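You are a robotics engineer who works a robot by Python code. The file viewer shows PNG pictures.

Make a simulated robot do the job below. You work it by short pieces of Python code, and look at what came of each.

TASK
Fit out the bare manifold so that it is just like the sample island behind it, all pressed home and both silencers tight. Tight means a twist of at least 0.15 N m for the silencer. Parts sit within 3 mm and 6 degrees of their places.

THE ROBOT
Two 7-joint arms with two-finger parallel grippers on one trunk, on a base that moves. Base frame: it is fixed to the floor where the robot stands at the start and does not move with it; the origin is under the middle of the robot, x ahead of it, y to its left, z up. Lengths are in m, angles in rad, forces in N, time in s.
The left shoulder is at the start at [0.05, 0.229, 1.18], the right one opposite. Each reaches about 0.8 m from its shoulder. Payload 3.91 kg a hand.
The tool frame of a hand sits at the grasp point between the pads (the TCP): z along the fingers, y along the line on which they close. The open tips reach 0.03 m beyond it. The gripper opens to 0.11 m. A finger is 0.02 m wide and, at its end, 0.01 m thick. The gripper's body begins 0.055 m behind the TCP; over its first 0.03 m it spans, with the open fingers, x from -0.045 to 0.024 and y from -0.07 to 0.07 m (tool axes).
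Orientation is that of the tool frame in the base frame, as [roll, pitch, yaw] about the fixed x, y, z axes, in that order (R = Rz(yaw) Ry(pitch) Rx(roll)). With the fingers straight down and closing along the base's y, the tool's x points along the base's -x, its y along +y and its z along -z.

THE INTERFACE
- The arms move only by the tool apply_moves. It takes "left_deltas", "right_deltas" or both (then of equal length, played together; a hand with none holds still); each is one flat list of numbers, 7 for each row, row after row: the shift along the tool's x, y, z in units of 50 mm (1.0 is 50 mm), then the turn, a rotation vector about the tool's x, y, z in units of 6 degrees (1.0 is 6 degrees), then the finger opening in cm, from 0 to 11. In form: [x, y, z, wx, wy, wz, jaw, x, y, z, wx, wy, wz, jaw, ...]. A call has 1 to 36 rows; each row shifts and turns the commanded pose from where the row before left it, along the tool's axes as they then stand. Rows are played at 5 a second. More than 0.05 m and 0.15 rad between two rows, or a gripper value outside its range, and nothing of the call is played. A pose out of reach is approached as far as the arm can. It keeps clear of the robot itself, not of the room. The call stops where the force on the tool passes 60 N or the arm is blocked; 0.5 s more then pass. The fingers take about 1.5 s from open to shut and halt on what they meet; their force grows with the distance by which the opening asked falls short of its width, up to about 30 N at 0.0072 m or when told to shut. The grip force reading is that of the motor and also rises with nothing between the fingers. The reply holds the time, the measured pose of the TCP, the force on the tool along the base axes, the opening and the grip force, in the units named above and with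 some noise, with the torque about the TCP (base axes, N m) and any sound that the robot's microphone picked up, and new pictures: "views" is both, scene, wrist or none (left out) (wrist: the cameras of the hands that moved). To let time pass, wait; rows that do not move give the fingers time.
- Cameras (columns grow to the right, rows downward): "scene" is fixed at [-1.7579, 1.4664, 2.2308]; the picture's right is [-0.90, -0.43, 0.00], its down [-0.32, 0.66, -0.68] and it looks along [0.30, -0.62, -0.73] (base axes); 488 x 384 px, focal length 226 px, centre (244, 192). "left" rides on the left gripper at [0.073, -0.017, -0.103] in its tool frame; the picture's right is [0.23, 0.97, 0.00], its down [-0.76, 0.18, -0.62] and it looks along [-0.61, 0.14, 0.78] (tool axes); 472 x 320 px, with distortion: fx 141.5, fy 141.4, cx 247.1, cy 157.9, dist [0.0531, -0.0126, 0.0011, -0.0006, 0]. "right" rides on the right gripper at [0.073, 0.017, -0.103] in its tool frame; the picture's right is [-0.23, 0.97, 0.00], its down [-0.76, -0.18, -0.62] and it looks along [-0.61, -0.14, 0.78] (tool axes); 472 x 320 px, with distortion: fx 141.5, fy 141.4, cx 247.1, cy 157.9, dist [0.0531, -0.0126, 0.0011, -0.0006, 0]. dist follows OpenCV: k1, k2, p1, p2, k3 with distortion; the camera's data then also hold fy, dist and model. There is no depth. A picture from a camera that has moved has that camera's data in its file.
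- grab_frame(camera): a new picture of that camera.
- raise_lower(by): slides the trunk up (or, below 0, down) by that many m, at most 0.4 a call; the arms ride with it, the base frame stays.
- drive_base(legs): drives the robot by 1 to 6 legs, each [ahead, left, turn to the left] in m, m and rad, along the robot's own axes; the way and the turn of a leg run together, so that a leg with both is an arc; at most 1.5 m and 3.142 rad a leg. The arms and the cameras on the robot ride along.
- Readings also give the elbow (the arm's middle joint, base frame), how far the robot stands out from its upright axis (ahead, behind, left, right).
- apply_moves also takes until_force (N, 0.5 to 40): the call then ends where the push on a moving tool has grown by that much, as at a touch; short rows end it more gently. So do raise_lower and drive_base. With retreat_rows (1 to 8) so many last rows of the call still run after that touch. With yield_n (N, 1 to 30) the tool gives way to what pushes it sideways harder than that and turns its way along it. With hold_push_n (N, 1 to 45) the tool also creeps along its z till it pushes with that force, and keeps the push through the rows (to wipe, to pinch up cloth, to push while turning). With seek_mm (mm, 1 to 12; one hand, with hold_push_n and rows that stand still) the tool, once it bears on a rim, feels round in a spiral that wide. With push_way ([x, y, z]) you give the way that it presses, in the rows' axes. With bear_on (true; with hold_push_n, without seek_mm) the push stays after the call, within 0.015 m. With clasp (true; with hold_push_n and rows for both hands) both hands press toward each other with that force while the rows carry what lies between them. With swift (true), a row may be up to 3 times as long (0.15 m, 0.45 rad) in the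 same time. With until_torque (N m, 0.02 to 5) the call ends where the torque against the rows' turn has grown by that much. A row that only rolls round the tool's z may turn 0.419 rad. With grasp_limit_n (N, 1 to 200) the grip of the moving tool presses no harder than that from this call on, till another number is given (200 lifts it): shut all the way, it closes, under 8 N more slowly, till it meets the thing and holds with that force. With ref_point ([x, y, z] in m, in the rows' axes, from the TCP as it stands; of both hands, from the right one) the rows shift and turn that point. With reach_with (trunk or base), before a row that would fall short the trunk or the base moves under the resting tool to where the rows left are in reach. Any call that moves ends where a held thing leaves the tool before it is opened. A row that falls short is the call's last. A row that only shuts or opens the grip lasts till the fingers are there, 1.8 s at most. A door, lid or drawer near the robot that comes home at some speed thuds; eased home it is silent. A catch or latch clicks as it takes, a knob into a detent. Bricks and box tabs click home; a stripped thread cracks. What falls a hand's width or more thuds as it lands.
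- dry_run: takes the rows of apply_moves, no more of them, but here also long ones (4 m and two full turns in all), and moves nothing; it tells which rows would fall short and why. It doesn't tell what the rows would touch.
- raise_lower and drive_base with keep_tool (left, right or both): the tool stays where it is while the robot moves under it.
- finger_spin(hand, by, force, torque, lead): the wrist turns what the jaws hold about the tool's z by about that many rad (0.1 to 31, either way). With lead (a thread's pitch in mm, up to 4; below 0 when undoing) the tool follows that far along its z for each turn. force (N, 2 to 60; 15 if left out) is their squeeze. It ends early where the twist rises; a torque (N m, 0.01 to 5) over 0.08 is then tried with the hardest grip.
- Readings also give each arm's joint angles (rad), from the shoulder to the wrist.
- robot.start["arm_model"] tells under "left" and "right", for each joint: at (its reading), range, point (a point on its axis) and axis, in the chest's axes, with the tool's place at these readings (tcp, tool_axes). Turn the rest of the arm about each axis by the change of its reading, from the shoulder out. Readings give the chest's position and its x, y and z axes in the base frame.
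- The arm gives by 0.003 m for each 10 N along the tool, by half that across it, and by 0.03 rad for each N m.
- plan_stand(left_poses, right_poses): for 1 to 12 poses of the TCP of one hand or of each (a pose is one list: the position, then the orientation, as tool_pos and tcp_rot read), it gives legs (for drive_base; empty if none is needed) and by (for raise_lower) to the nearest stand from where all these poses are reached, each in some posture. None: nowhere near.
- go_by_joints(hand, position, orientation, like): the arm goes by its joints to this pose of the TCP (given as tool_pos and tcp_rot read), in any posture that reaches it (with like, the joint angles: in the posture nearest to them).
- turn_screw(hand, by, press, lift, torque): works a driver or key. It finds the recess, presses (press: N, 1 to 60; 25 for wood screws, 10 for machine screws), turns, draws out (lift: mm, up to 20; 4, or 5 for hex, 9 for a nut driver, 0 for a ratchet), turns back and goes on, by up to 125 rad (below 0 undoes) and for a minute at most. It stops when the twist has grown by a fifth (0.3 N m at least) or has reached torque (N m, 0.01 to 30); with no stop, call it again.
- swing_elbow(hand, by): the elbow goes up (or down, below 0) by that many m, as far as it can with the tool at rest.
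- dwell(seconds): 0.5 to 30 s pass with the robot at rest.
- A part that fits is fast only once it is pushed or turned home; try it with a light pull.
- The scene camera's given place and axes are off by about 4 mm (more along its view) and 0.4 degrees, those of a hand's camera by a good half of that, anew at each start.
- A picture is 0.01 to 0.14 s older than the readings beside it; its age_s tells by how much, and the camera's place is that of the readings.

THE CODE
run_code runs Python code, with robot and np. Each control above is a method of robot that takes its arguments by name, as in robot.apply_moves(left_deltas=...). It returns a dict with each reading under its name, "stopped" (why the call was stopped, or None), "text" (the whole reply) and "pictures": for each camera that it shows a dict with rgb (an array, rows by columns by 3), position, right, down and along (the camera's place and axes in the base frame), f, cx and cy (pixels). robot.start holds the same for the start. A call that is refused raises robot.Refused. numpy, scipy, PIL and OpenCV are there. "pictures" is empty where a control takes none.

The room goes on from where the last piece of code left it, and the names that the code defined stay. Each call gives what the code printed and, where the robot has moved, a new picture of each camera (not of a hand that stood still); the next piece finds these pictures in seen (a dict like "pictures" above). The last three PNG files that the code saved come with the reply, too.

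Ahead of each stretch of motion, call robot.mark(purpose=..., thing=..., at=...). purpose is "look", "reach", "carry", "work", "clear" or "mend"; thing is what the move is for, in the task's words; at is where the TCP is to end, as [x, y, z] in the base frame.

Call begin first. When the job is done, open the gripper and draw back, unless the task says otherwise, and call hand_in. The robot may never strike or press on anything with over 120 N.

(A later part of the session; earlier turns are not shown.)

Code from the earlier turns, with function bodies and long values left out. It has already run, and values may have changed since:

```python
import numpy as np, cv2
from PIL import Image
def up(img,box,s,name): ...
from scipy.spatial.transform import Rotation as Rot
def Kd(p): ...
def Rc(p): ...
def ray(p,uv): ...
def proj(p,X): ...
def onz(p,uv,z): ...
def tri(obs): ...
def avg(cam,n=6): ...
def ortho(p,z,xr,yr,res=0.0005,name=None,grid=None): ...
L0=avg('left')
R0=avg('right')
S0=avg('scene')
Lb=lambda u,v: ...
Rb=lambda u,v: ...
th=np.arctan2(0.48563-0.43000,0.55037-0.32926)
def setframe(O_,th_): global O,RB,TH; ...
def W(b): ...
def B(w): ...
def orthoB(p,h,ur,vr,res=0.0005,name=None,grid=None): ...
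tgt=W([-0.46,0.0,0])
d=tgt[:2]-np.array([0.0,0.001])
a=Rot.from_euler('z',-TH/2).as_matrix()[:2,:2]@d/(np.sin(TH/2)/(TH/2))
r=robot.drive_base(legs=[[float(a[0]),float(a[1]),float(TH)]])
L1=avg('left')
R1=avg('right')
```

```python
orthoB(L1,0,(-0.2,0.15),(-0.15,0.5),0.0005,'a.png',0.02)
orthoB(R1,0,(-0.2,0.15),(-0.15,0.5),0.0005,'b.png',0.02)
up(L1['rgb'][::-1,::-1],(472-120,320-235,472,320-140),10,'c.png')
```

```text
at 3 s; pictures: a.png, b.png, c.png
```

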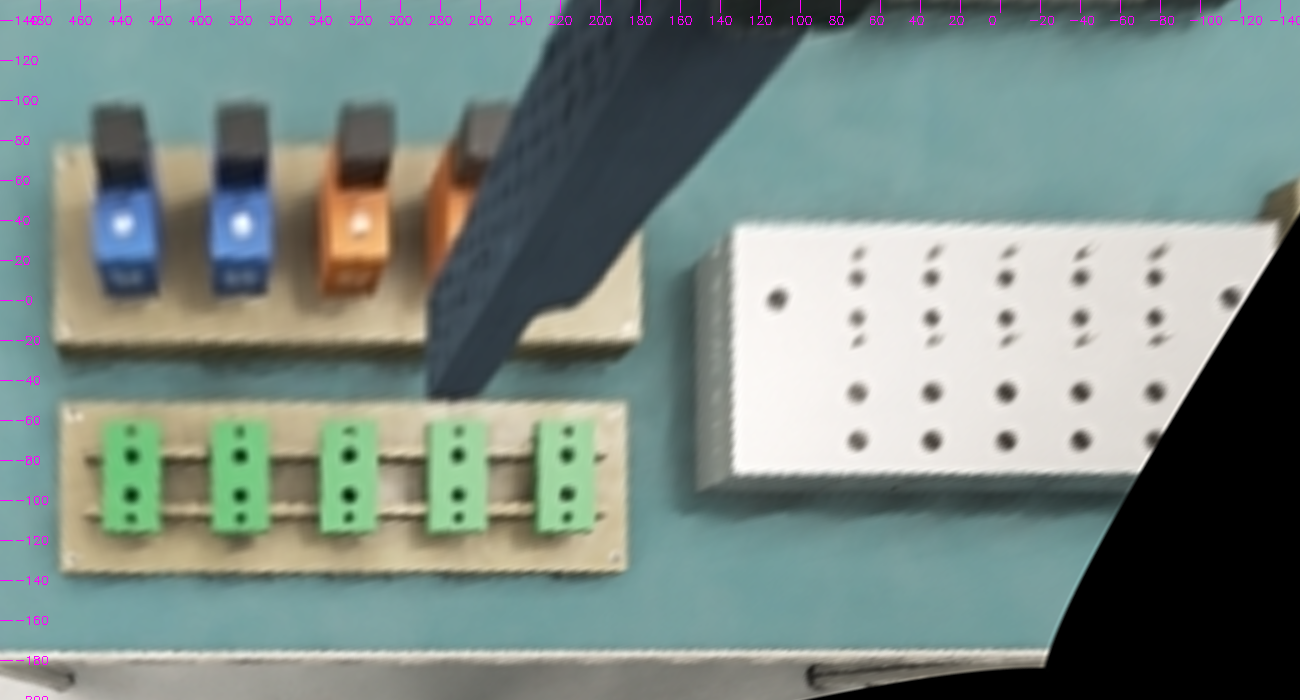

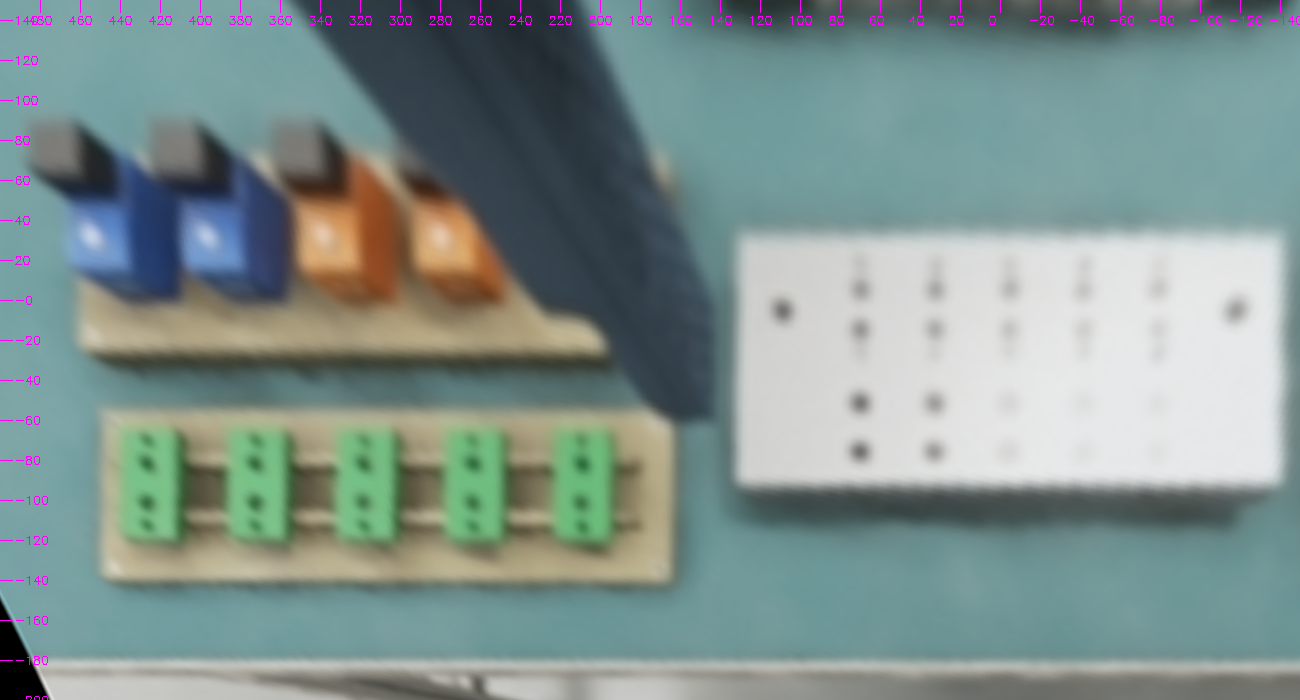

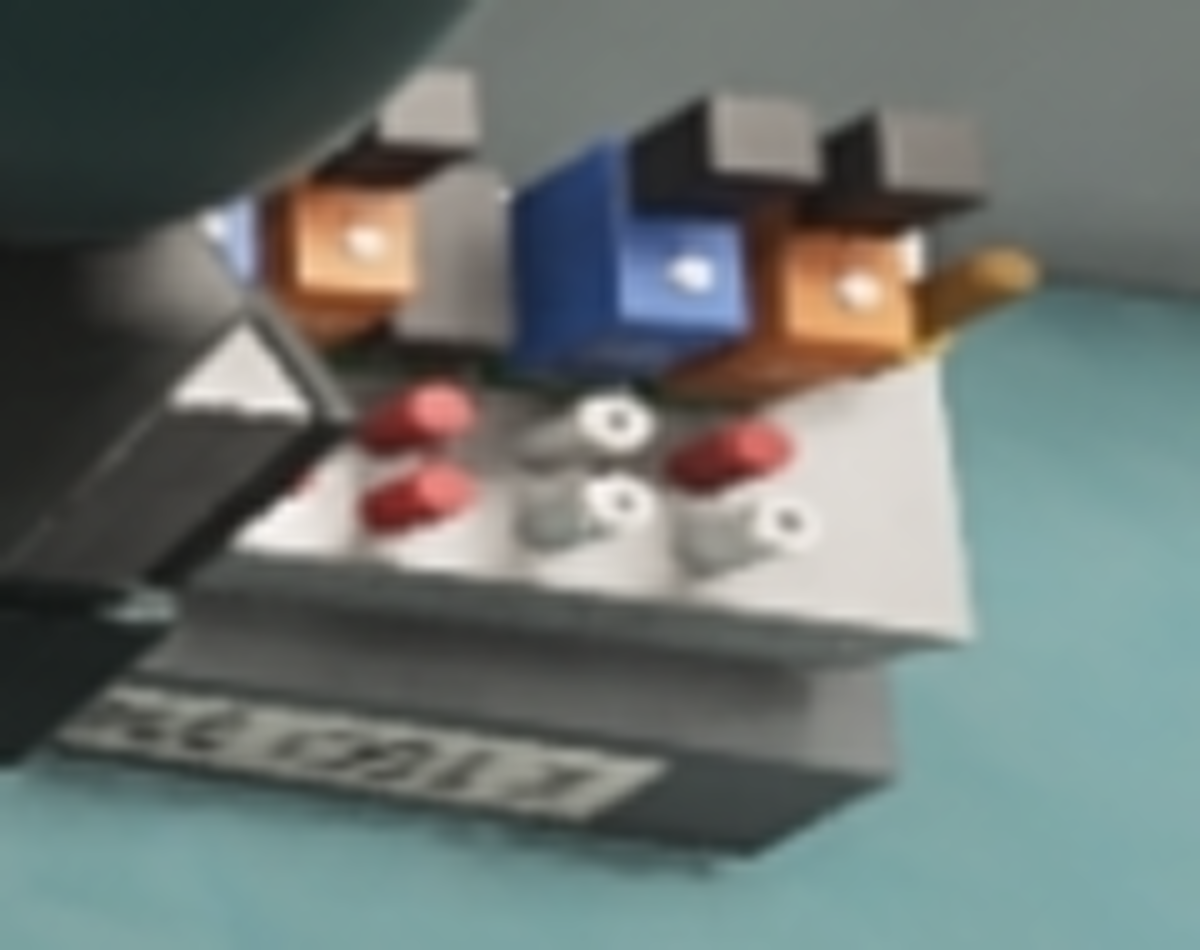

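```python
for i in range(6):
    f=robot.grab_frame(camera='left'); p=f['pictures']['left']
    print(p['position'],p['right'],p['along'],p['age_s'])
print(f.keys())
print([m for m in dir(robot) if not m.startswith('_')])
print({k:v for k,v in r.items() if k not in('pictures','text')})
try:
    d=robot.dry_run(left_deltas=[0,0,0,0,0,15,7]); print(d)
except Exception as e: print(e)
```

```text
[0.1538 0.7642 1.2304] [-4.567e-01  8.897e-01  5.000e-04] [ 0.5544  0.2849 -0.782 ] 0.046
[0.1538 0.7642 1.2304] [-4.567e-01  8.897e-01  5.000e-04] [ 0.5544  0.2849 -0.782 ] 0.046
[0.1538 0.7642 1.2304] [-4.567e-01  8.897e-01  5.000e-04] [ 0.5544  0.2849 -0.782 ] 0.046
[0.1538 0.7642 1.2304] [-4.567e-01  8.897e-01  5.000e-04] [ 0.5544  0.2849 -0.782 ] 0.046
[0.1538 0.7642 1.2304] [-4.567e-01  8.897e-01  5.000e-04] [ 0.5544  0.2849 -0.782 ] 0.046
[0.1538 0.7642 1.2304] [-4.567e-01  8.897e-01  5.000e-04] [ 0.5544  0.2849 -0.782 ] 0.046
dict_keys(['stopped', 'text', 'taken', 'pictures'])
['Refused', 'start']
{'stopped': None, 'clock': 3.5, 'left_tool_pos': [0.2207, 0.7983, 1.1289], 'left_tcp_rot': [-3.141, 0.001, -2.898], 'left_wrist_force': [0.3, 0.1, -0.6], 'left_moment': [-0.01, -0.01, 0.03], 'left_opening': 0.1099, 'left_finger_force': 0.1, 'left_joint angles': [0.288, 1.922, -0.035, 2.042, 1.993, -1.646, 0.429], 'left_elbow': [-0.0755, 0.8368, 1.2869], 'right_tool_pos': [0.2841, 0.4135, 1.1907], 'right_tcp_rot': [3.141, -0.001, -2.897], 'right_wrist_force': [-0.5, 0.2, -0.8], 'right_moment': [-0.02, -0.02, 0.03], 'right_opening': 0.11, 'right_finger_force': 0.0, 'right_joint angles': [1.808, 0.11, -1.11, 1.843, -1.187, 1.957, -1.278], 'right_elbow': [0.4084, 0.1658, 1.2619], 'trunk travel left (down, up)': [-0.4, 0.103], 'robot x, y, heading': [0.0092, 0.321, 0.248], 'stands out':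 [0.413, 0.295, 0.59, 0.309], 'chest position': [0.0112, 0.3216, 1.1796], 'chest axes': [[0.9703, 0.2418, 0.0], [-0.2418, 0.9703, 0.0004], [0.0001, -0.0003, 1.0]]}
{'stopped': None, 'text': 'every row is in reach', 'every row is in reach': '', 'pictures': {}}
at 3 s; pictures: scene
```

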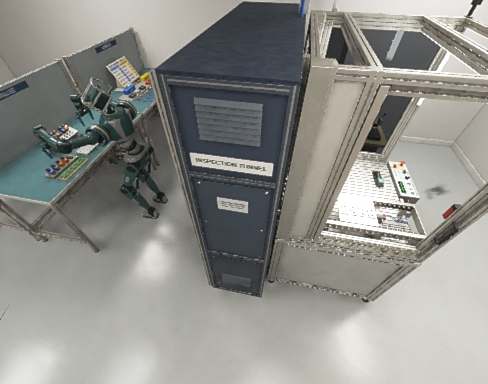

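```python
MT={'left':np.array([0.0728,-0.0170,-0.1034]),'right':np.array([0.0728,0.0170,-0.1034])}
def _mr(p,Rt): return Rt.T@Rc(p)
Rl=_mr(L0,np.diag([-1.,1,-1]))
MR={'left':Rl,'right':np.diag([1,-1,1.])@Rl@np.diag([-1,1,1.])}
print(MR['right'].round(4),_mr(R0,np.diag([-1.,1,-1])).round(4))
def toolpose(p,hand):
    Rt=Rc(p)@MR[hand].T
    return np.array(p['position'])-Rt@MT[hand],Rt
def now(hand):
    return toolpose(robot.grab_frame(camera=hand)['pictures'][hand],hand)
def RD(yaw_deg=0): return Rot.from_euler('z',TH+np.radians(yaw_deg)).as_matrix()@np.diag([-1.,1,-1])
JAW={'left':11.0,'right':11.0}
def mkpath(p0,R0_,j0,wps,R1_=None,j1=None,v=0.04,w=0.12,blend=0.03,rot_span=(0,1),jaw_span=(0,1),nmin=1):
    pts=[np.array(p0,float)]+[np.array(x,float) for x in wps]
    dense=[pts[0]]
    for i in range(1,len(pts)-1):
        a,b,c=pts[i-1],pts[i],pts[i+1]
        la,lc=np.linalg.norm(b-a),np.linalg.norm(c-b)
        ra=min(blend,la*(0.5 if i>1 else 0.6));rc=min(blend,lc*0.5)
        s=b+(a-b)/max(la,1e-9)*ra;e=b+(c-b)/max(lc,1e-9)*rc
        for t in np.linspace(0,1,12): dense.append((1-t)**2*s+2*t*(1-t)*b+t*t*e)
    dense.append(pts[-1]);dense=np.array(dense)
    s=np.r_[0,np.cumsum(np.linalg.norm(np.diff(dense,axis=0),axis=1))]
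    R1_=R0_ if R1_ is None else R1_; j1=j0 if j1 is None else j1
    rv=Rot.from_matrix(R0_.T@R1_).as_rotvec()
    n=max(nmin,int(np.ceil(1.5*s[-1]/v)),int(np.ceil(1.5*np.linalg.norm(rv)/w/(rot_span[1]-rot_span[0]))))
    out=[]
    for k in range(1,n+1):
        t=k/n; e=t*t*(3-2*t)
        p=np.array([np.interp(e*s[-1],s,dense[:,i]) for i in range(3)])
        tr=np.clip((t-rot_span[0])/(rot_span[1]-rot_span[0]),0,1); tr=tr*tr*(3-2*tr)
        tj=np.clip((t-jaw_span[0])/(jaw_span[1]-jaw_span[0]),0,1)
        out.append((p,R0_@Rot.from_rotvec(rv*tr).as_matrix(),j0+(j1-j0)*tj))
    return out
def torows(p0,R0_,poses):
    rows=[];p,R=p0,R0_
    for q,Q,j in poses:
        rows+=list(R.T@(q-p)/0.05)+list(Rot.from_matrix(R.T@Q).as_rotvec()/np.radians(6))+[j]
        p,R=q,Q
    return [float(x) for x in rows]
LOG=[]
def report(r,hand,tgt=None):
    p,R=now(hand)
    e=Rot.from_matrix(RB.T@R@np.diag([-1.,1,-1])).as_euler('xyz',degrees=True)
    print(hand,'t',r.get('clock'),'stop:',r['stopped'],'B',(B(p)*1000).round(2),'rot',e.round(2),'read',(B(r[hand+'_tool_pos'])*1000).round(1),'F',(np.array(r[hand+'_wrist_force'])@RB).round(1),'M',(np.array(r[hand+'_moment'])@RB).round(2),'open',r[hand+'_opening'],'grip',r[hand+'_finger_force'])
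    if tgt is not None: print('   err',((B(p)-B(tgt))*1000).round(2))
    extra=[l for l in r['text'].split('\n') if not l.startswith(('left_','right_','clock','trunk','robot x','stands','chest'))]
    if extra: print('   ',extra)
def go(hand,wpsB,yaw=None,jaw=None,R=None,hold=0,kw={},**k):
    p0,R0_=now(hand)
    R1_=R if R is not None else (RD(yaw) if yaw is not None else R0_)
    poses=mkpath(p0,R0_,JAW[hand],[W(x) for x in wpsB],R1_,jaw,**k)
    poses+= [poses[-1]]*hold
    r=robot.apply_moves(**{hand+'_deltas':torows(p0,R0_,poses)},**kw)
    JAW[hand]=poses[-1][2]
    report(r,hand,poses[-1][0]); LOG.append(r)
    return r
for h in ['left','right']: print(h,B(now(h)[0]),B(r[h+'_tool_pos']))
VIEWS={'L0':L0,'R0':R0,'L1':L1,'R1':R1}
tg=[0.0,-0.25,0.125]
p0,R0_=now('right')
print(robot.dry_run(right_deltas=torows(p0,R0_,mkpath(p0,R0_,11,[W(tg)],RD(0),4)))['text'])
robot.mark(purpose='reach',thing='silencer',at=list(W(tg)))
r=go('right',[tg],yaw=0,jaw=4.0)
print(r['right_joint angles'],r['right_elbow'],r['chest position'])
VIEWS['R2']=R2=avg('right')
up(R2['rgb'],(0,0,472,240),3,'a.png')
```

```text
[[-0.2261 -0.7618 -0.6071]
 [ 0.9741 -0.1768 -0.141 ]
 [ 0.     -0.6233  0.782 ]] [[-0.2272 -0.7617 -0.6068]
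 [ 0.9738 -0.1788 -0.1402]
 [-0.0017 -0.6228  0.7824]]
left [-0.14287854  0.4057769   0.2405042 ] [-0.1424819   0.40550453  0.2424    ]
right [-0.17525159  0.01780982  0.30417232] [-0.17488553  0.0168651   0.3042    ]
every row is in reach
right t 6.6 stop: None B [   1.9  -249.21  124.33] rot [0.02 0.21 0.22] read [   1.9 -250.3  125. ] F [-0.1  0.4  0. ] M [ 0.    0.   -0.02] open 0.0401 grip 0.0
   err [ 1.9   0.79 -0.67]
    ["right joints allow a turn about the tool's z of: [5.236, -0.698]"]
[1.578, 0.908, -1.515, 1.782, -1.552, 1.632, -2.272] [0.3717, -0.0623, 1.186] [0.0108, 0.3216, 1.1812]
at 7 s; pictures: scene, right, a.png
```

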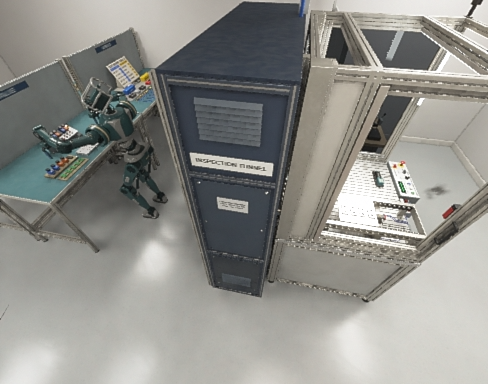

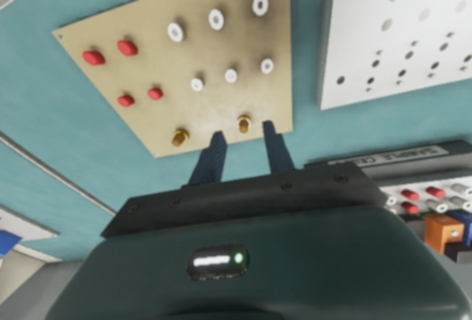

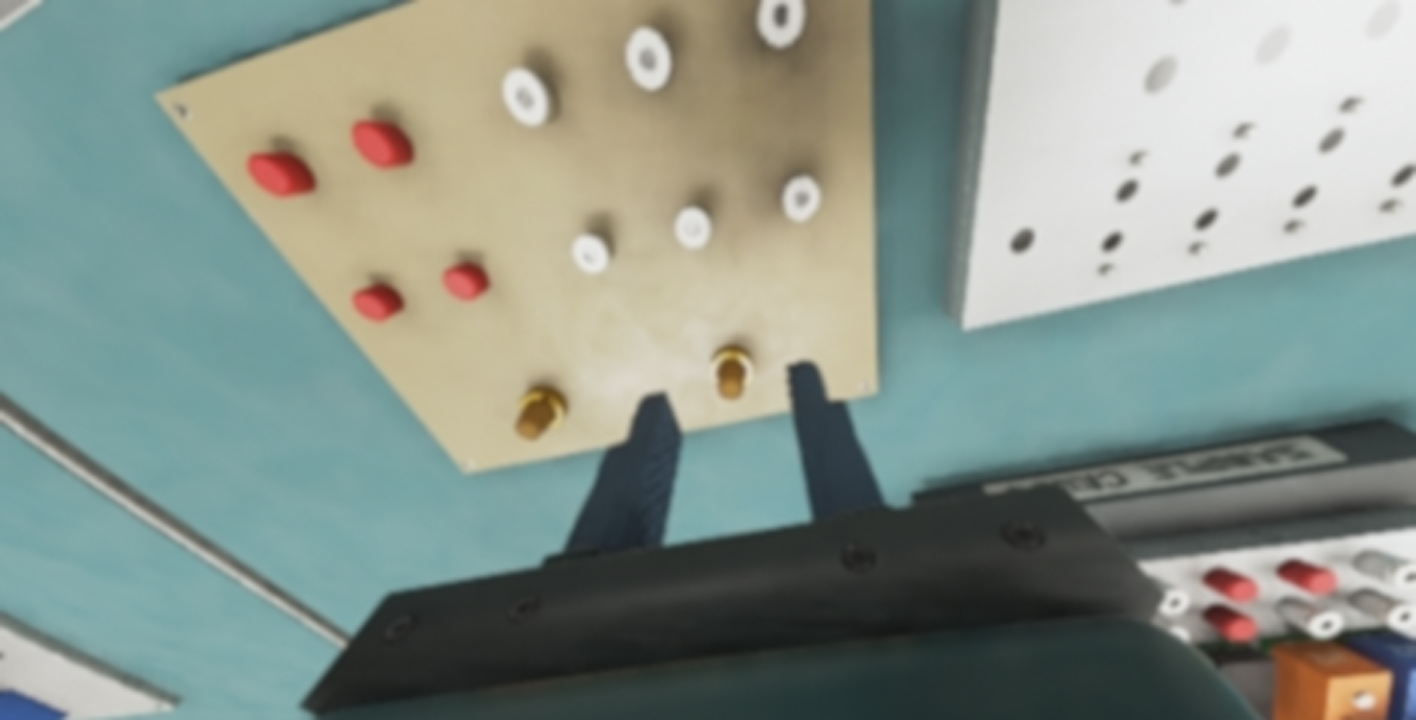

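```python
from scipy.optimize import least_squares
from scipy import ndimage as ndi
CAL={'left':np.zeros(6),'right':np.zeros(6)}
def hand_of(k): return 'left' if k[0]=='L' else 'right'
def cor(p,hand,c=None,dv=None):
    c=CAL[hand] if c is None else c
    t,Rt=toolpose(p,hand)
    if dv is not None:
        t=t+dv[:3]; Rt=Rot.from_rotvec(dv[3:]).as_matrix()@Rt
    R=Rt@Rot.from_rotvec(c[3:]).as_matrix()@MR[hand]
    q=dict(p); q['position']=t+Rt@(MT[hand]+c[:3]); q['right'],q['down'],q['along']=R.T
    return q
def patch(p,cB,half,res=0.0002):
    g=np.arange(-half,half+res/2,res); V,U=np.meshgrid(-g,-g)
    uv=proj(p,W(np.stack([U+cB[0],V+cB[1],np.full_like(U,cB[2])],-1))).astype(np.float32)
    ok=(uv[...,0].min()>0)&(uv[...,0].max()<471)&(uv[...,1].min()>0)&(uv[...,1].max()<319)
    return cv2.remap(p['rgb'].astype(np.float32),uv[...,0],uv[...,1],cv2.INTER_CUBIC),U,V,ok
def blob(p,cB,rad,sign=-1,mincon=12,it=4,chan=None):
    c=np.array(cB,float)
    for i in range(it):
        im,U,V,ok=patch(p,c,rad*1.25)
        if not ok: return None
        g=im.mean(-1) if chan is None else im@np.array(chan,float)
        rr=np.hypot(U,V); ring=(rr>rad*0.95)&(rr<rad*1.2)
        A=np.c_[np.ones(ring.sum()),U[ring],V[ring]]
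        co=np.linalg.lstsq(A,g[ring],rcond=None)[0]
        if i==0: co=np.array([np.median(g[ring]),0,0])
        d=sign*(g-(co[0]+co[1]*U+co[2]*V))*(rr<rad)
        m=d.max()
        if m<mincon: return None
        w=np.clip(d-0.35*m,0,0.45*m)
        c[0]+=(w*U).sum()/w.sum();c[1]+=(w*V).sum()/w.sum()
    return c,proj(p,W(c)),m,2*np.sqrt((d>0.5*m).sum()*0.0002**2/np.pi)
MP=dict(pitch=0.0375,a=0.010,f=-0.047,n=-0.071,s=0.114)
def mpts(M):
    d={}
    for k in range(-2,3):
        for nm,u in [('a',M['a']),('b',-M['a']),('f',M['f']),('n',M['n'])]: d[(nm,k)]=np.array([u,k*M['pitch'],0])
    d[('s',1)]=np.array([0,M['s'],0]);d[('s',-1)]=np.array([0,-M['s'],0])
    return d
OBS={}
def measure(key,off=(0,0),only=None,skip=(),verbose=True,mincon=14,tol=0.003):
    p=cor(VIEWS[key],hand_of(key)); o={}
    for nm,c in mpts(MP).items():
        if nm in skip or (only and nm not in only): continue
        b=blob(p,c+[off[0],off[1],0],0.0065 if nm[0] in 'ab' else 0.008,mincon=mincon)
        if b is None: continue
        e=b[0]-c
        if np.hypot(e[0]-off[0],e[1]-off[1])>tol: continue
        o[nm]=b[1]
        if verbose: print(key,nm,(e[:2]*1000).round(2),round(b[2]),round(b[3]*1000,1))
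    OBS[key]=o
measure('L0',(0.001,-0.001));measure('L1',(0.001,-0.003));measure('R1',(-0.005,-0.005));measure('R0',(-0.001,0))
orthoB(R2,0,(-0.14,0.1),(-0.45,0.1),0.0004,'a.png',0.02)
```

```text
L0 ('a', -2) [ 1.6  -0.17] 88 6.7
L0 ('b', -2) [ 1.5  -0.18] 57 6.8
L0 ('a', -1) [ 1.32 -0.31] 102 6.9
L0 ('b', -1) [ 1.32 -0.37] 70 6.9
L0 ('a', 0) [ 1.43 -0.35] 127 7.0
L0 ('b', 0) [ 1.36 -0.19] 113 6.8
L0 ('f', 0) [0.96 0.12] 89 8.6
L0 ('n', 0) [0.79 0.08] 80 8.2
L0 ('a', 1) [ 1.56 -0.46] 145 7.2
L0 ('b', 1) [ 1.43 -0.56] 148 7.0
L0 ('f', 1) [ 0.92 -0.27] 165 8.7
L0 ('n', 1) [ 0.58 -0.12] 170 8.4
L0 ('a', 2) [ 1.6  -0.48] 152 7.2
L0 ('b', 2) [ 1.44 -0.34] 160 7.1
L0 ('f', 2) [ 0.96 -0.36] 184 8.6
L0 ('n', 2) [ 0.61 -0.28] 188 8.2
L0 ('s', 1) [ 0.68 -0.32] 151 8.2
L0 ('s', -1) [ 1.19 -0.63] 137 8.2
L1 ('a', -2) [ 1.31 -2.16] 145 7.0
L1 ('b', -2) [ 1.29 -2.19] 149 7.0
L1 ('a', -1) [ 1.32 -2.54] 143 7.1
L1 ('b', -1) [ 1.13 -2.56] 142 7.2
L1 ('f', -1) [ 0.95 -2.63] 166 8.7
L1 ('n', -1) [ 0.87 -2.7 ] 171 8.8
L1 ('a', 0) [ 1.1  -2.77] 145 7.0
L1 ('b', 0) [ 1.11 -2.85] 149 7.0
L1 ('f', 0) [ 0.85 -2.99] 176 8.9
L1 ('n', 0) [ 0.69 -3.06] 175 8.8
L1 ('a', 1) [ 1.2  -3.02] 140 7.0
L1 ('b', 1) [ 1.09 -3.21] 149 7.0
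L1 ('f', 1) [ 0.79 -3.25] 159 8.7
L1 ('n', 1) [ 0.61 -3.28] 168 9.0
L1 ('a', 2) [ 1.06 -3.37] 123 7.0
L1 ('b', 2) [ 1.09 -3.48] 122 6.9
L1 ('f', 2) [ 0.7  -3.57] 134 8.7
L1 ('n', 2) [ 0.55 -3.6 ] 145 8.8
L1 ('s', 1) [ 0.56 -2.5 ] 160 8.9
R1 ('a', -2) [-4.25 -3.98] 21 8.2
R1 ('a', -1) [-5.16 -4.05] 22 8.0
R1 ('b', -1) [-4.67 -4.43] 16 8.3
R1 ('a', 0) [-4.39 -5.02] 30 7.9
R1 ('b', 0) [-4.41 -4.48] 23 7.9
R1 ('a', 1) [-4.88 -5.1 ] 39 8.0
R1 ('b', 1) [-4.55 -4.86] 38 7.9
R1 ('f', 1) [-4.46 -4.7 ] 59 8.7
R1 ('n', 1) [-4.73 -4.38] 65 8.6
R1 ('a', 2) [-4.7  -5.27] 43 8.0
R1 ('b', 2) [-4.56 -5.03] 50 7.9
R1 ('f', 2) [-4.38 -5.  ] 89 8.6
R1 ('n', 2) [-4.66 -4.85] 98 8.4
R1 ('s', 1) [-5.18 -5.24] 85 8.7
R1 ('s', -1) [-5.25 -3.81] 60 9.4
R0 ('a', -2) [-0.96  0.19] 54 7.7
R0 ('b', -2) [-1.27  0.56] 55 7.6
R0 ('f', -2) [-1.48  0.69] 95 8.6
R0 ('n', -2) [-1.63  0.79] 108 8.4
R0 ('a', -1) [-1.58 -0.01] 45 7.5
R0 ('b', -1) [-1.   0.3] 48 7.5
R0 ('f', -1) [-1.55  0.42] 81 8.6
R0 ('n', -1) [-1.73  0.6 ] 94 8.5
R0 ('a', 0) [-0.79 -0.37] 15 7.9
R0 ('b', 0) [-0.82  0.26] 21 7.4
R0 ('f', 0) [-1.46  0.4 ] 70 8.7
R0 ('n', 0) [-1.54  0.58] 96 8.5
R0 ('b', 1) [-0.88  0.15] 16 7.6
R0 ('f', 1) [-1.26  0.37] 63 8.6
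R0 ('n', 1) [-1.3   0.52] 92 8.6
R0 ('f', 2) [-1.28  0.27] 65 8.6
R0 ('n', 2) [-1.25  0.38] 93 8.4
R0 ('s', 1) [-1.04 -0.3 ] 103 8.4
R0 ('s', -1) [-2.02 -0.36] 80 8.8
at 7 s; pictures: a.png
```

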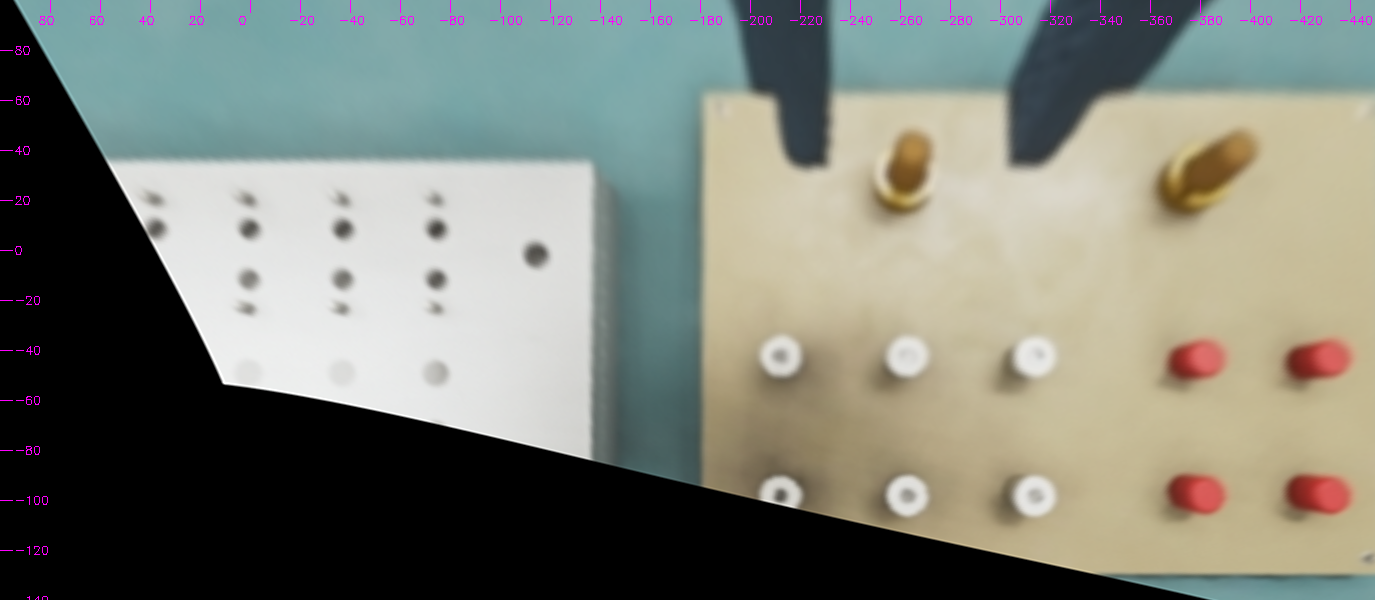

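```python
measure('R2',(-0.002,0.0005),skip=[('a',1),('b',1)],verbose=False)
FREE={}
def addfree(name,keys,guess,rad,sign,mincon=12,chan=None,offs={}):
    for k in keys:
        p=cor(VIEWS[k],hand_of(k)); g=np.array(guess,float); g[:2]+=offs.get(k,(0,0))
        b=blob(p,g,rad,sign,mincon,chan=chan)
        if b is None: print(name,k,'none'); continue
        OBS.setdefault(k,{})[name]=b[1]
        print(name,k,(b[0]*1000).round(1),round(b[2]),round(b[3]*1000,1))
    FREE.setdefault(name,np.array(guess,float))
offs={'L0':(0.001,0),'L1':(0.001,-0.003),'R1':(-0.0045,-0.005),'R0':(-0.001,0),'R2':(-0.002,0.0005)}
for i in range(5):
    for j,u in enumerate([-0.080,-0.100]):
        addfree(('g',i,j),['L0','L1','R1'],[u,0.2175+0.055*i,-0.006],0.0065,-1,chan=[0,1,0],offs=offs)
for i in range(3):
    for j,u in enumerate([-0.041,-0.097]):
        ks=['R2','L0','R0','R1']
        if (i,j)==(0,0): ks=['R2']
        if (i,j)==(0,1): ks=['L0','R0','R1']
        if (i,j)==(1,0): ks=['R2','L0']
        if (i,j)==(1,1): ks=['R2','L0','R1']
        addfree(('w',i,j),ks,[u,-0.212-0.051*i,0.0],0.013,1,chan=[0,0,1],offs=offs)
```

```text
('g', 0, 0) L0 [-74.5 217.3  -6. ] 131 6.8
('g', 0, 0) L1 [-75.  213.7  -6. ] 156 6.6
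('g', 0, 0) R1 [-79.6 211.5  -6. ] 68 7.0
('g', 0, 1) L0 [-94.4 218.   -6. ] 122 6.7
('g', 0, 1) L1 [-94.8 213.7  -6. ] 156 6.9
('g', 0, 1) R1 [-99.1 212.2  -6. ] 61 7.1
('g', 1, 0) L0 [-74.7 273.1  -6. ] 132 7.0
('g', 1, 0) L1 [-75.  269.2  -6. ] 162 6.5
('g', 1, 0) R1 [-79.3 266.9  -6. ] 67 7.1
('g', 1, 1) L0 [-94.1 273.7  -6. ] 132 6.6
('g', 1, 1) L1 [-95.3 269.1  -6. ] 160 6.2
('g', 1, 1) R1 [-99.1 267.1  -6. ] 63 7.0
('g', 2, 0) L0 [-74.4 329.1  -6. ] 139 7.1
('g', 2, 0) L1 [-75.1 324.5  -6. ] 163 6.7
('g', 2, 0) R1 [-79.5 322.4  -6. ] 67 6.9
('g', 2, 1) L0 [-94.4 329.4  -6. ] 140 6.9
('g', 2, 1) L1 [-95.4 324.5  -6. ] 174 6.9
('g', 2, 1) R1 [-98.7 322.7  -6. ] 64 7.0
('g', 3, 0) L0 [-74.2 385.1  -6. ] 128 6.8
('g', 3, 0) L1 [-75.4 379.8  -6. ] 149 6.5
('g', 3, 0) R1 [-79.3 377.6  -6. ] 74 6.7
('g', 3, 1) L0 [-94.4 385.2  -6. ] 123 6.8
('g', 3, 1) L1 [-95.6 379.9  -6. ] 146 6.3
('g', 3, 1) R1 [-99.  377.5  -6. ] 76 7.2
('g', 4, 0) L0 [-74.3 440.5  -6. ] 130 6.9
('g', 4, 0) L1 [-75.4 435.1  -6. ] 135 6.6
('g', 4, 0) R1 [-79.2 432.3  -6. ] 75 6.8
('g', 4, 1) L0 [-94.6 440.6  -6. ] 137 6.8
('g', 4, 1) L1 [-95.4 435.3  -6. ] 148 6.9
('g', 4, 1) R1 [-99.  432.5  -6. ] 76 7.0
('w', 0, 0) R2 [ -42.4 -212.3    0. ] 101 14.8
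('w', 0, 1) L0 [ -95.2 -212.1    0. ] 96 15.7
('w', 0, 1) R0 [ -97.8 -211.4    0. ] 79 15.3
('w', 0, 1) R1 [-101.2 -215.5    0. ] 67 14.4
('w', 1, 0) R2 [ -42.6 -262.6    0. ] 98 15.3
('w', 1, 0) L0 [ -39.8 -262.2    0. ] 95 14.7
('w', 1, 1) R2 none
('w', 1, 1) L0 [ -94.8 -262.6    0. ] 100 16.1
('w', 1, 1) R1 [-100.8 -265.9    0. ] 68 15.2
('w', 2, 0) R2 [ -42.7 -313.7    0. ] 89 15.5
('w', 2, 0) L0 [ -39.4 -313.4    0. ] 91 15.6
('w', 2, 0) R0 [ -42.7 -312.6    0. ] 68 14.9
('w', 2, 0) R1 [ -45.9 -316.     0. ] 52 16.7
('w', 2, 1) R2 [ -98.4 -313.5    0. ] 108 15.2
('w', 2, 1) L0 [ -94.7 -313.3    0. ] 94 15.4
('w', 2, 1) R0 [ -98.2 -312.7    0. ] 71 14.1
('w', 2, 1) R1 [-100.2 -316.4    0. ] 65 16.6
at 7 s; pictures: none, as the robot has not moved
```

```python
STAND0={'L0','R0'}
DV={}
def bundle(sp=0.0004,sr=0.0012,verbose=True,extra=None):
    global FREE,MP,DV,ST0
    keys=[k for k in OBS if OBS[k]]
    fn=[n for n in FREE if sum(n in OBS[k] for k in keys)>=2]
    mk=['pitch','a','f','n','s','su']; MP.setdefault('su',0.0)
    x0=np.r_[CAL['left'],CAL['right'],O,TH,[MP[k] for k in mk],np.zeros(3),np.zeros(6*len(keys)),np.concatenate([W(FREE[n]) for n in fn])]
    def unpack(x):
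        cal={'left':x[:6],'right':x[6:12]};o=x[12:15];t=x[15];M=dict(zip(mk,x[16:22]));st=x[22:25]
        dv={k:x[25+6*i:31+6*i] for i,k in enumerate(keys)};fp=x[25+6*len(keys):].reshape(-1,3)
        return cal,o,t,M,st,dv,dict(zip(fn,fp))
    def res(x,detail=False):
        cal,o,t,M,st,dv,fp=unpack(x);Rz=Rot.from_euler('z',t).as_matrix()
        pts={n:Rz@c+o for n,c in mpts(M).items()};pts.update(fp)
        out=[];det={}
        for k in keys:
            h=hand_of(k);p=cor(VIEWS[k],h,cal[h],dv[k])
            ns=[n for n in OBS[k] if n in pts];X=np.array([pts[n] for n in ns])
            if k in STAND0: X=(X-O)@Rot.from_euler('z',st[2]).as_matrix().T+O+[st[0],st[1],0]
            e=proj(p,X)-np.array([OBS[k][n] for n in ns])
            sg=np.array([0.2 if n[0] in 'wrq' else 0.1 for n in ns])[:,None]
            det[k]=(ns,e);out+=[(e/sg).ravel(),dv[k][:3]/sp,dv[k][3:]/sr]
        for h in cal: out+=[cal[h][:3]/0.002,cal[h][3:]/0.004]
        out+=[st/[0.005,0.005,0.005]]
        if extra: out+=[np.array(extra(cal,o,t,fp),float)]
        return det if detail else np.concatenate(out)
    s=least_squares(res,x0,x_scale=1e-3,loss='soft_l1',f_scale=2)
    cal,o,t,M,st,dv,fp=unpack(s.x);det=res(s.x,True)
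    sd=np.sqrt(np.diag(np.linalg.pinv(s.jac.T@s.jac)))
    CAL.update({h:cal[h].copy() for h in cal});MP.update(M);DV={k:v.copy() for k,v in dv.items()};ST0=st.copy()
    Oold=O.copy();setframe(o,t)
    for n in fn: FREE[n]=B(fp[n])
    if verbose:
        for i,h in enumerate(['left','right']): print(h,(CAL[h]*1000).round(2),'+-',(sd[6*i:6*i+6]*1000).round(2))
        print('O',O.round(5),'shift',((O-Oold)@RB*1000).round(2),'+-',(sd[12:16]*1000).round(2),np.degrees(TH).round(3),{k:round(v*1000,2) for k,v in MP.items()},'st',(st*1000).round(2))
        for k in keys: print(k,len(det[k][0]),'rms',np.sqrt((det[k][1]**2).mean()).round(3),(dv[k]*1000).round(2))
    return det
def mpts(M):
    d={}
    for k in range(-2,3):
        for nm,u in [('a',M['a']),('b',-M['a']),('f',M['f']),('n',M['n'])]: d[(nm,k)]=np.array([u,k*M['pitch'],0])
    su=M.get('su',0)
    d[('s',1)]=np.array([su,M['s'],0]);d[('s',-1)]=np.array([su,-M['s'],0])
    return d
det=bundle()
for n,v in FREE.items(): print(n,(v*1000).round(1))
def toolpix(hand,pts):
    c=CAL[hand];R=Rot.from_rotvec(c[3:]).as_matrix()@MR[hand]
    q=dict(L0);q['position']=MT[hand]+c[:3];q['right'],q['down'],q['along']=R.T
    return proj(q,np.array(pts,float))
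def toolcam(p,hand):
    c=CAL[hand];R=Rot.from_rotvec(c[3:]).as_matrix()@MR[hand]
    q=dict(p);q['position']=MT[hand]+c[:3];q['right'],q['down'],q['along']=R.T
    return q
def zoom(p,box,s,name=None,lines=[],dots=[],gain=1.0,gamma=1.0):
    x0,y0,x1,y1=box
    im=cv2.resize(np.ascontiguousarray(p['rgb'][y0:y1,x0:x1]),None,fx=s,fy=s,interpolation=cv2.INTER_CUBIC)
    im=np.clip(255*(im/255.*gain)**gamma,0,255).astype(np.uint8)
    f=lambda uv:tuple(int(round(a*16)) for a in ((uv[0]-x0+.5)*s-.5,(uv[1]-y0+.5)*s-.5))
    for L in lines:
        for a,b in zip(L[:-1],L[1:]): cv2.line(im,f(a),f(b),(255,0,255),1,cv2.LINE_AA,4)
    for d in dots: cv2.circle(im,f(d),40,(255,0,0),1,cv2.LINE_AA,4)
    if name: Image.fromarray(im).save(name)
    return im
def fingerlines(hand,op):
    Ls=[]
    for sg in(-1,1):
        y=sg*op/2
        Ls.append(toolpix(hand,[[0.01,y,-0.02],[0.01,y,0.03],[-0.01,y,0.03],[-0.01,y,-0.02]]))
        Ls.append(toolpix(hand,[[0.01,y,0.03],[0.01,y+sg*0.01,0.03],[0.01,y+sg*0.01,0.01]]))
    return Ls
zoom(R2,(180,100,310,195),10,'a.png',fingerlines('right',0.04),gamma=0.7)
zoom(L0,(110,100,360,205),6,'b.png',fingerlines('left',0.11),gamma=0.7)
```

```text
left [ 1.29 -0.76  0.15  1.95  0.43 -1.1 ] +- [1.63 1.52 1.45 1.14 1.62 1.95]
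right [-1.28  0.82 -0.13 -0.14 -4.28 -5.71] +- [1.64 1.53 1.45 1.17 1.65 1.95]
O [0.45658 0.43808 0.88976] shift [-1.63 -1.37  3.26] +- [1.62 1.54 1.56 1.85] 14.382 {'pitch': np.float64(37.06), 'a': np.float64(9.96), 'f': np.float64(-46.91), 'n': np.float64(-70.95), 's': np.float64(113.2), 'su': np.float64(-0.14)} st [-1.02  0.37 -2.52]
L0 33 rms 0.057 [ 0.01  0.03 -0.02  0.42 -0.13  0.36]
L1 29 rms 0.046 [-0.04 -0.07  0.02 -0.58 -0.02 -0.25]
R1 29 rms 0.064 [ 0.14  0.33  0.63  1.41 -0.85  0.73]
R0 22 rms 0.085 [-0.   -0.04 -0.8  -0.7   0.37 -0.22]
R2 12 rms 0.134 [-0.1  -0.24  0.08 -0.44  0.32 -0.09]
('g', 0, 0) [-75.  215.3  -6.2]
('g', 0, 1) [-94.8 215.6  -5.6]
('g', 1, 0) [-75.  270.5  -6.1]
('g', 1, 1) [-94.8 270.5  -5.7]
('g', 2, 0) [-75.1 325.4  -5.6]
('g', 2, 1) [-94.9 325.5  -5.5]
('g', 3, 0) [-75.2 380.2  -5.3]
('g', 3, 1) [-95.  380.2  -5.3]
('g', 4, 0) [-75.2 434.8  -5.3]
('g', 4, 1) [-95.  435.   -5.3]
('w', 0, 0) [ -41. -212.    0.]
('w', 0, 1) [-9.560e+01 -2.101e+02 -2.000e-01]
('w', 1, 0) [ -40.3 -260.    -0.6]
('w', 1, 1) [ -92.6 -265.9   -7.7]
('w', 2, 0) [ -40.4 -310.3    0. ]
('w', 2, 1) [-9.530e+01 -3.101e+02  1.000e-01]
at 7 s; pictures: a.png, b.png
```

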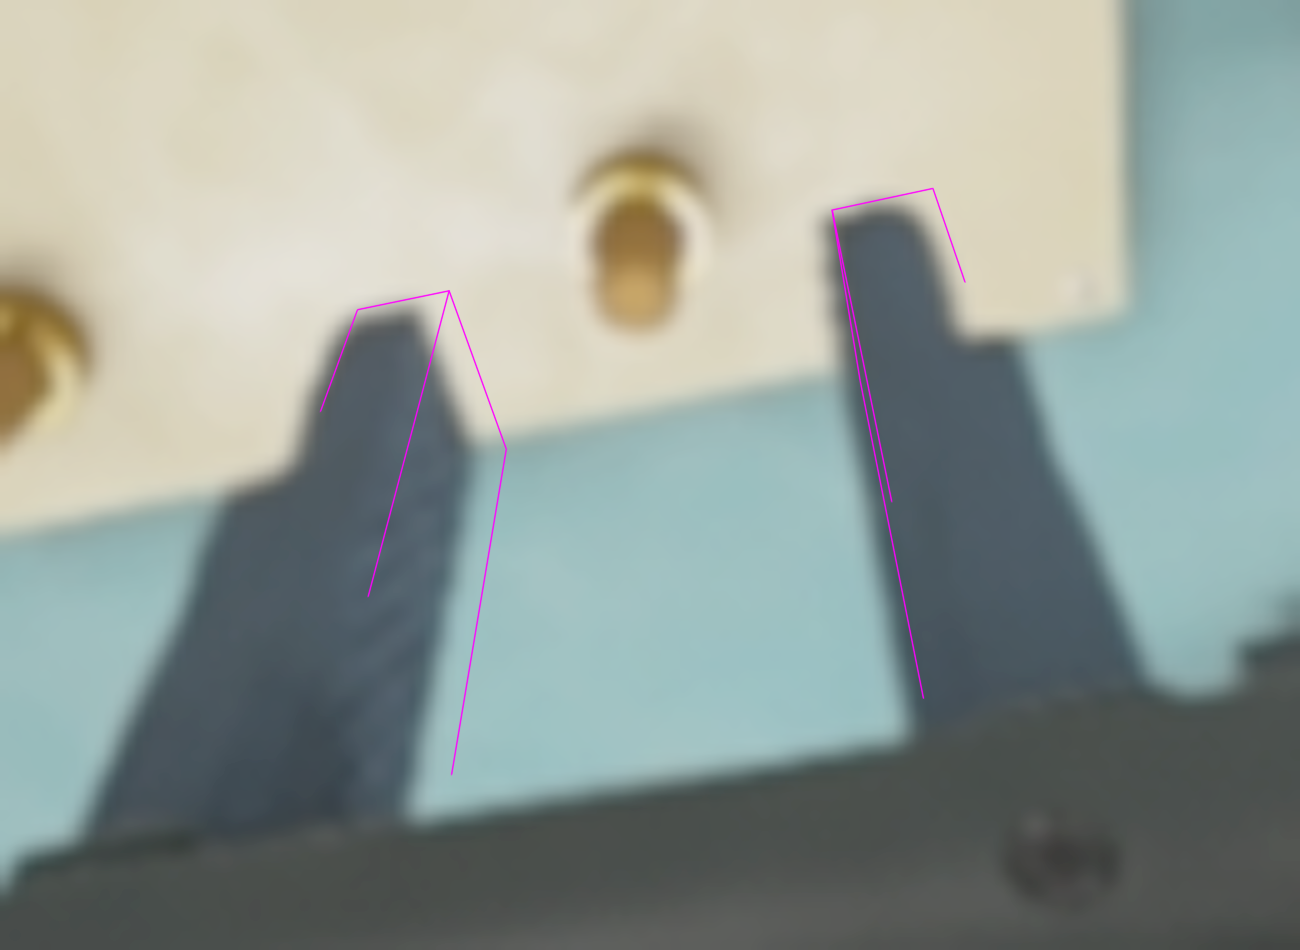

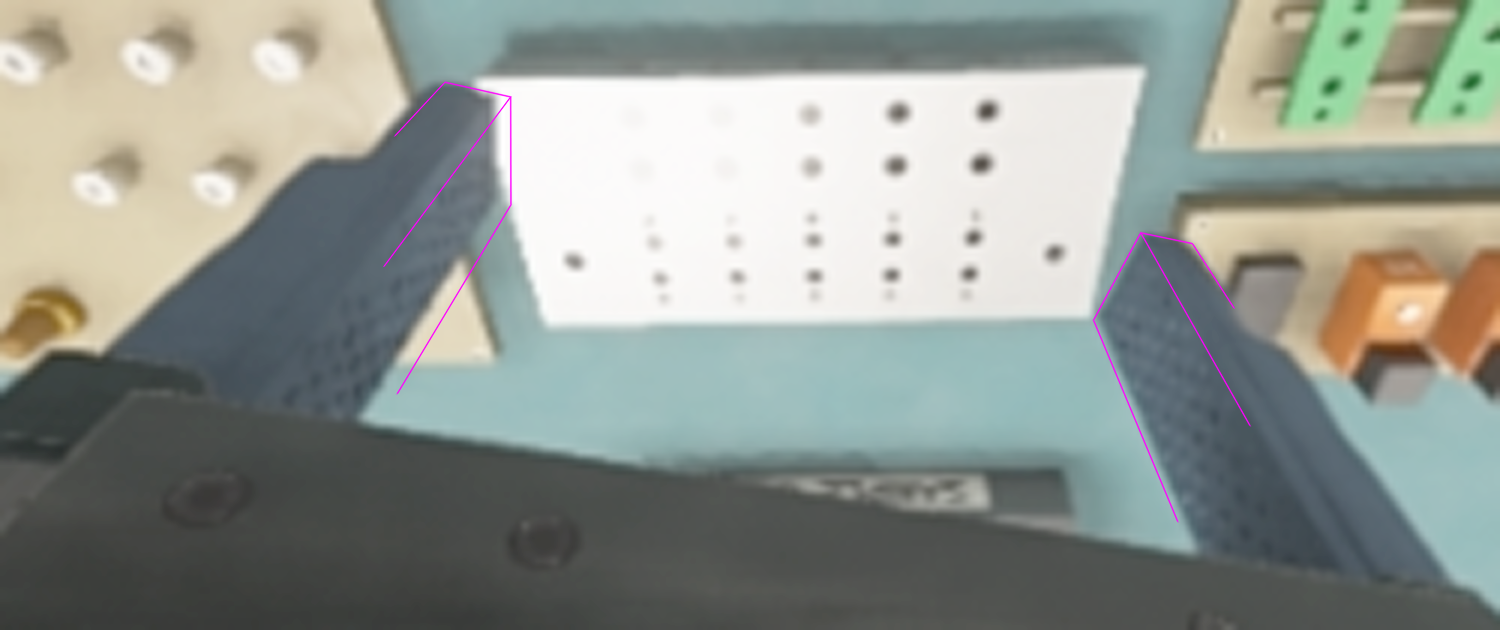

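```python
def edge_at(img,uv,n,half=4.0,chan=None):
    t=np.arange(-half,half+.01,0.1)
    xy=(uv[None]+t[:,None]*n[None]).astype(np.float32)
    pr=cv2.remap(img.astype(np.float32),xy[None,:,0],xy[None,:,1],cv2.INTER_CUBIC)[0]
    a,b=pr[:8].mean(0),pr[-8:].mean(0); dd=b-a; c=np.linalg.norm(dd)
    if c<25: return None
    s=(pr-a)@dd/c**2
    g=ndi.gaussian_filter1d(s,4,order=1); i=np.argmax(g[8:-8])+8
    w=np.clip(g-0.5*g[i],0,None); lab,_=ndi.label(w>0); w=w*(lab==lab[i])
    return uv+n*(w*t).sum()/w.sum(),c
def fedges(F,op,sg):
    w,d,zt,k=F; y=sg*(op/2+d)
    return {'E1':lambda s:np.array([w*s,y,zt]),'E2':lambda s:np.array([w,y+sg*s,zt]),'E3':lambda s:np.array([-w-k*s,y,zt-s]),'E4':lambda s:np.array([w+k*s,y,zt-s])}
FP=np.array([0.0095,0.001,0.03,0.05])
SS={'E1':np.linspace(-0.6,0.6,5),'E2':np.linspace(0.0025,0.006,3),'E3':np.linspace(0.005,0.03,6),'E4':np.linspace(0.005,0.03,6)}
FOBS=[]
def fmeasure(key,op,which):
    h=hand_of(key)
    for sg,es in which.items():
        E=fedges(FP,op,sg)
        for e in es:
            for s in SS[e]:
                a=toolpix(h,E[e](s));b=toolpix(h,E[e](s+1e-4));t=(b-a)/np.linalg.norm(b-a);n=np.array([-t[1],t[0]])
                m=edge_at(VIEWS[key]['rgb'],a,n,3.5)
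                if m: FOBS.append((key,op,sg,e,s,m[0],n))
CAL['left'][1]+=0.0015;CAL['right'][1]+=0.0017
for rep in range(2):
    FOBS=[]
    for k in ['L0','L1','R0','R1']: fmeasure(k,0.11,{-1:['E1','E2','E3'],1:['E1','E2','E3']})
    fmeasure('R2',0.04,{-1:['E1','E2','E3'],1:['E2','E3']})
    def fres(cal,F):
        out=[]
        for h in cal:
            c=cal[h];R=Rot.from_rotvec(c[3:]).as_matrix()@MR[h]
            q=dict(L0);q['position']=MT[h]+c[:3];q['right'],q['down'],q['along']=R.T
            ob=[o for o in FOBS if hand_of(o[0])==h]
            X=np.array([fedges(F,o[1],o[2])[o[3]](o[4]) for o in ob])
            out.append(((proj(q,X)-np.array([o[5] for o in ob]))*np.array([o[6] for o in ob])).sum(1))
        return np.concatenate(out)
    def ff(x):
        cal={'left':np.r_[x[:3],CAL['left'][3:]],'right':np.r_[x[3:6],CAL['right'][3:]]}
        return np.r_[fres(cal,[x[6],x[7],0.03,x[8]])/0.3,x[:6]/0.003,(x[6]-0.01)/0.001]
    s=least_squares(ff,np.r_[CAL['left'][:3],CAL['right'][:3],FP[[0,1,3]]],x_scale=1e-3,loss='soft_l1')
    sd=np.sqrt(np.diag(np.linalg.inv(s.jac.T@s.jac)))
    print((s.x*1000).round(2),(sd*1000).round(2),np.sqrt(np.mean((s.fun[:-7]*0.3)**2)))
    CAL['left'][:3]=s.x[:3];CAL['right'][:3]=s.x[3:6];FP[[0,1,3]]=s.x[6:]
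def fingerlines(hand,op):
    Ls=[]
    for sg in(-1,1):
        E=fedges(FP,op,sg)
        Ls.append(toolpix(hand,[E['E4'](0.04),E['E4'](0),E['E3'](0),E['E3'](0.04)]))
        Ls.append(toolpix(hand,[E['E2'](0),E['E2'](0.009)]))
    return Ls
zoom(R2,(180,100,310,195),10,'a.png',fingerlines('right',0.04),[o[5] for o in FOBS if o[0]=='R2'])
zoom(L1,(110,100,360,205),6,'b.png',fingerlines('left',0.11),[o[5] for o in FOBS if o[0]=='L1'])
zoom(R1,(120,100,370,205),6,'c.png',fingerlines('right',0.11),[o[5] for o in FOBS if o[0]=='R1'])
```

```text
[-0.15  0.34  1.65 -1.98  2.87  1.56  9.51  0.64  4.22] [ 0.28  0.08  0.49  0.3   0.08  0.51  0.12  0.19 10.79] 0.7124261448789604
[-0.25  0.34  1.87 -2.    2.89  1.59  9.51  0.63  5.38] [ 0.27  0.08  0.47  0.29  0.09  0.5   0.12  0.19 10.18] 0.6595546390967723
at 7 s; pictures: a.png, b.png, c.png
```

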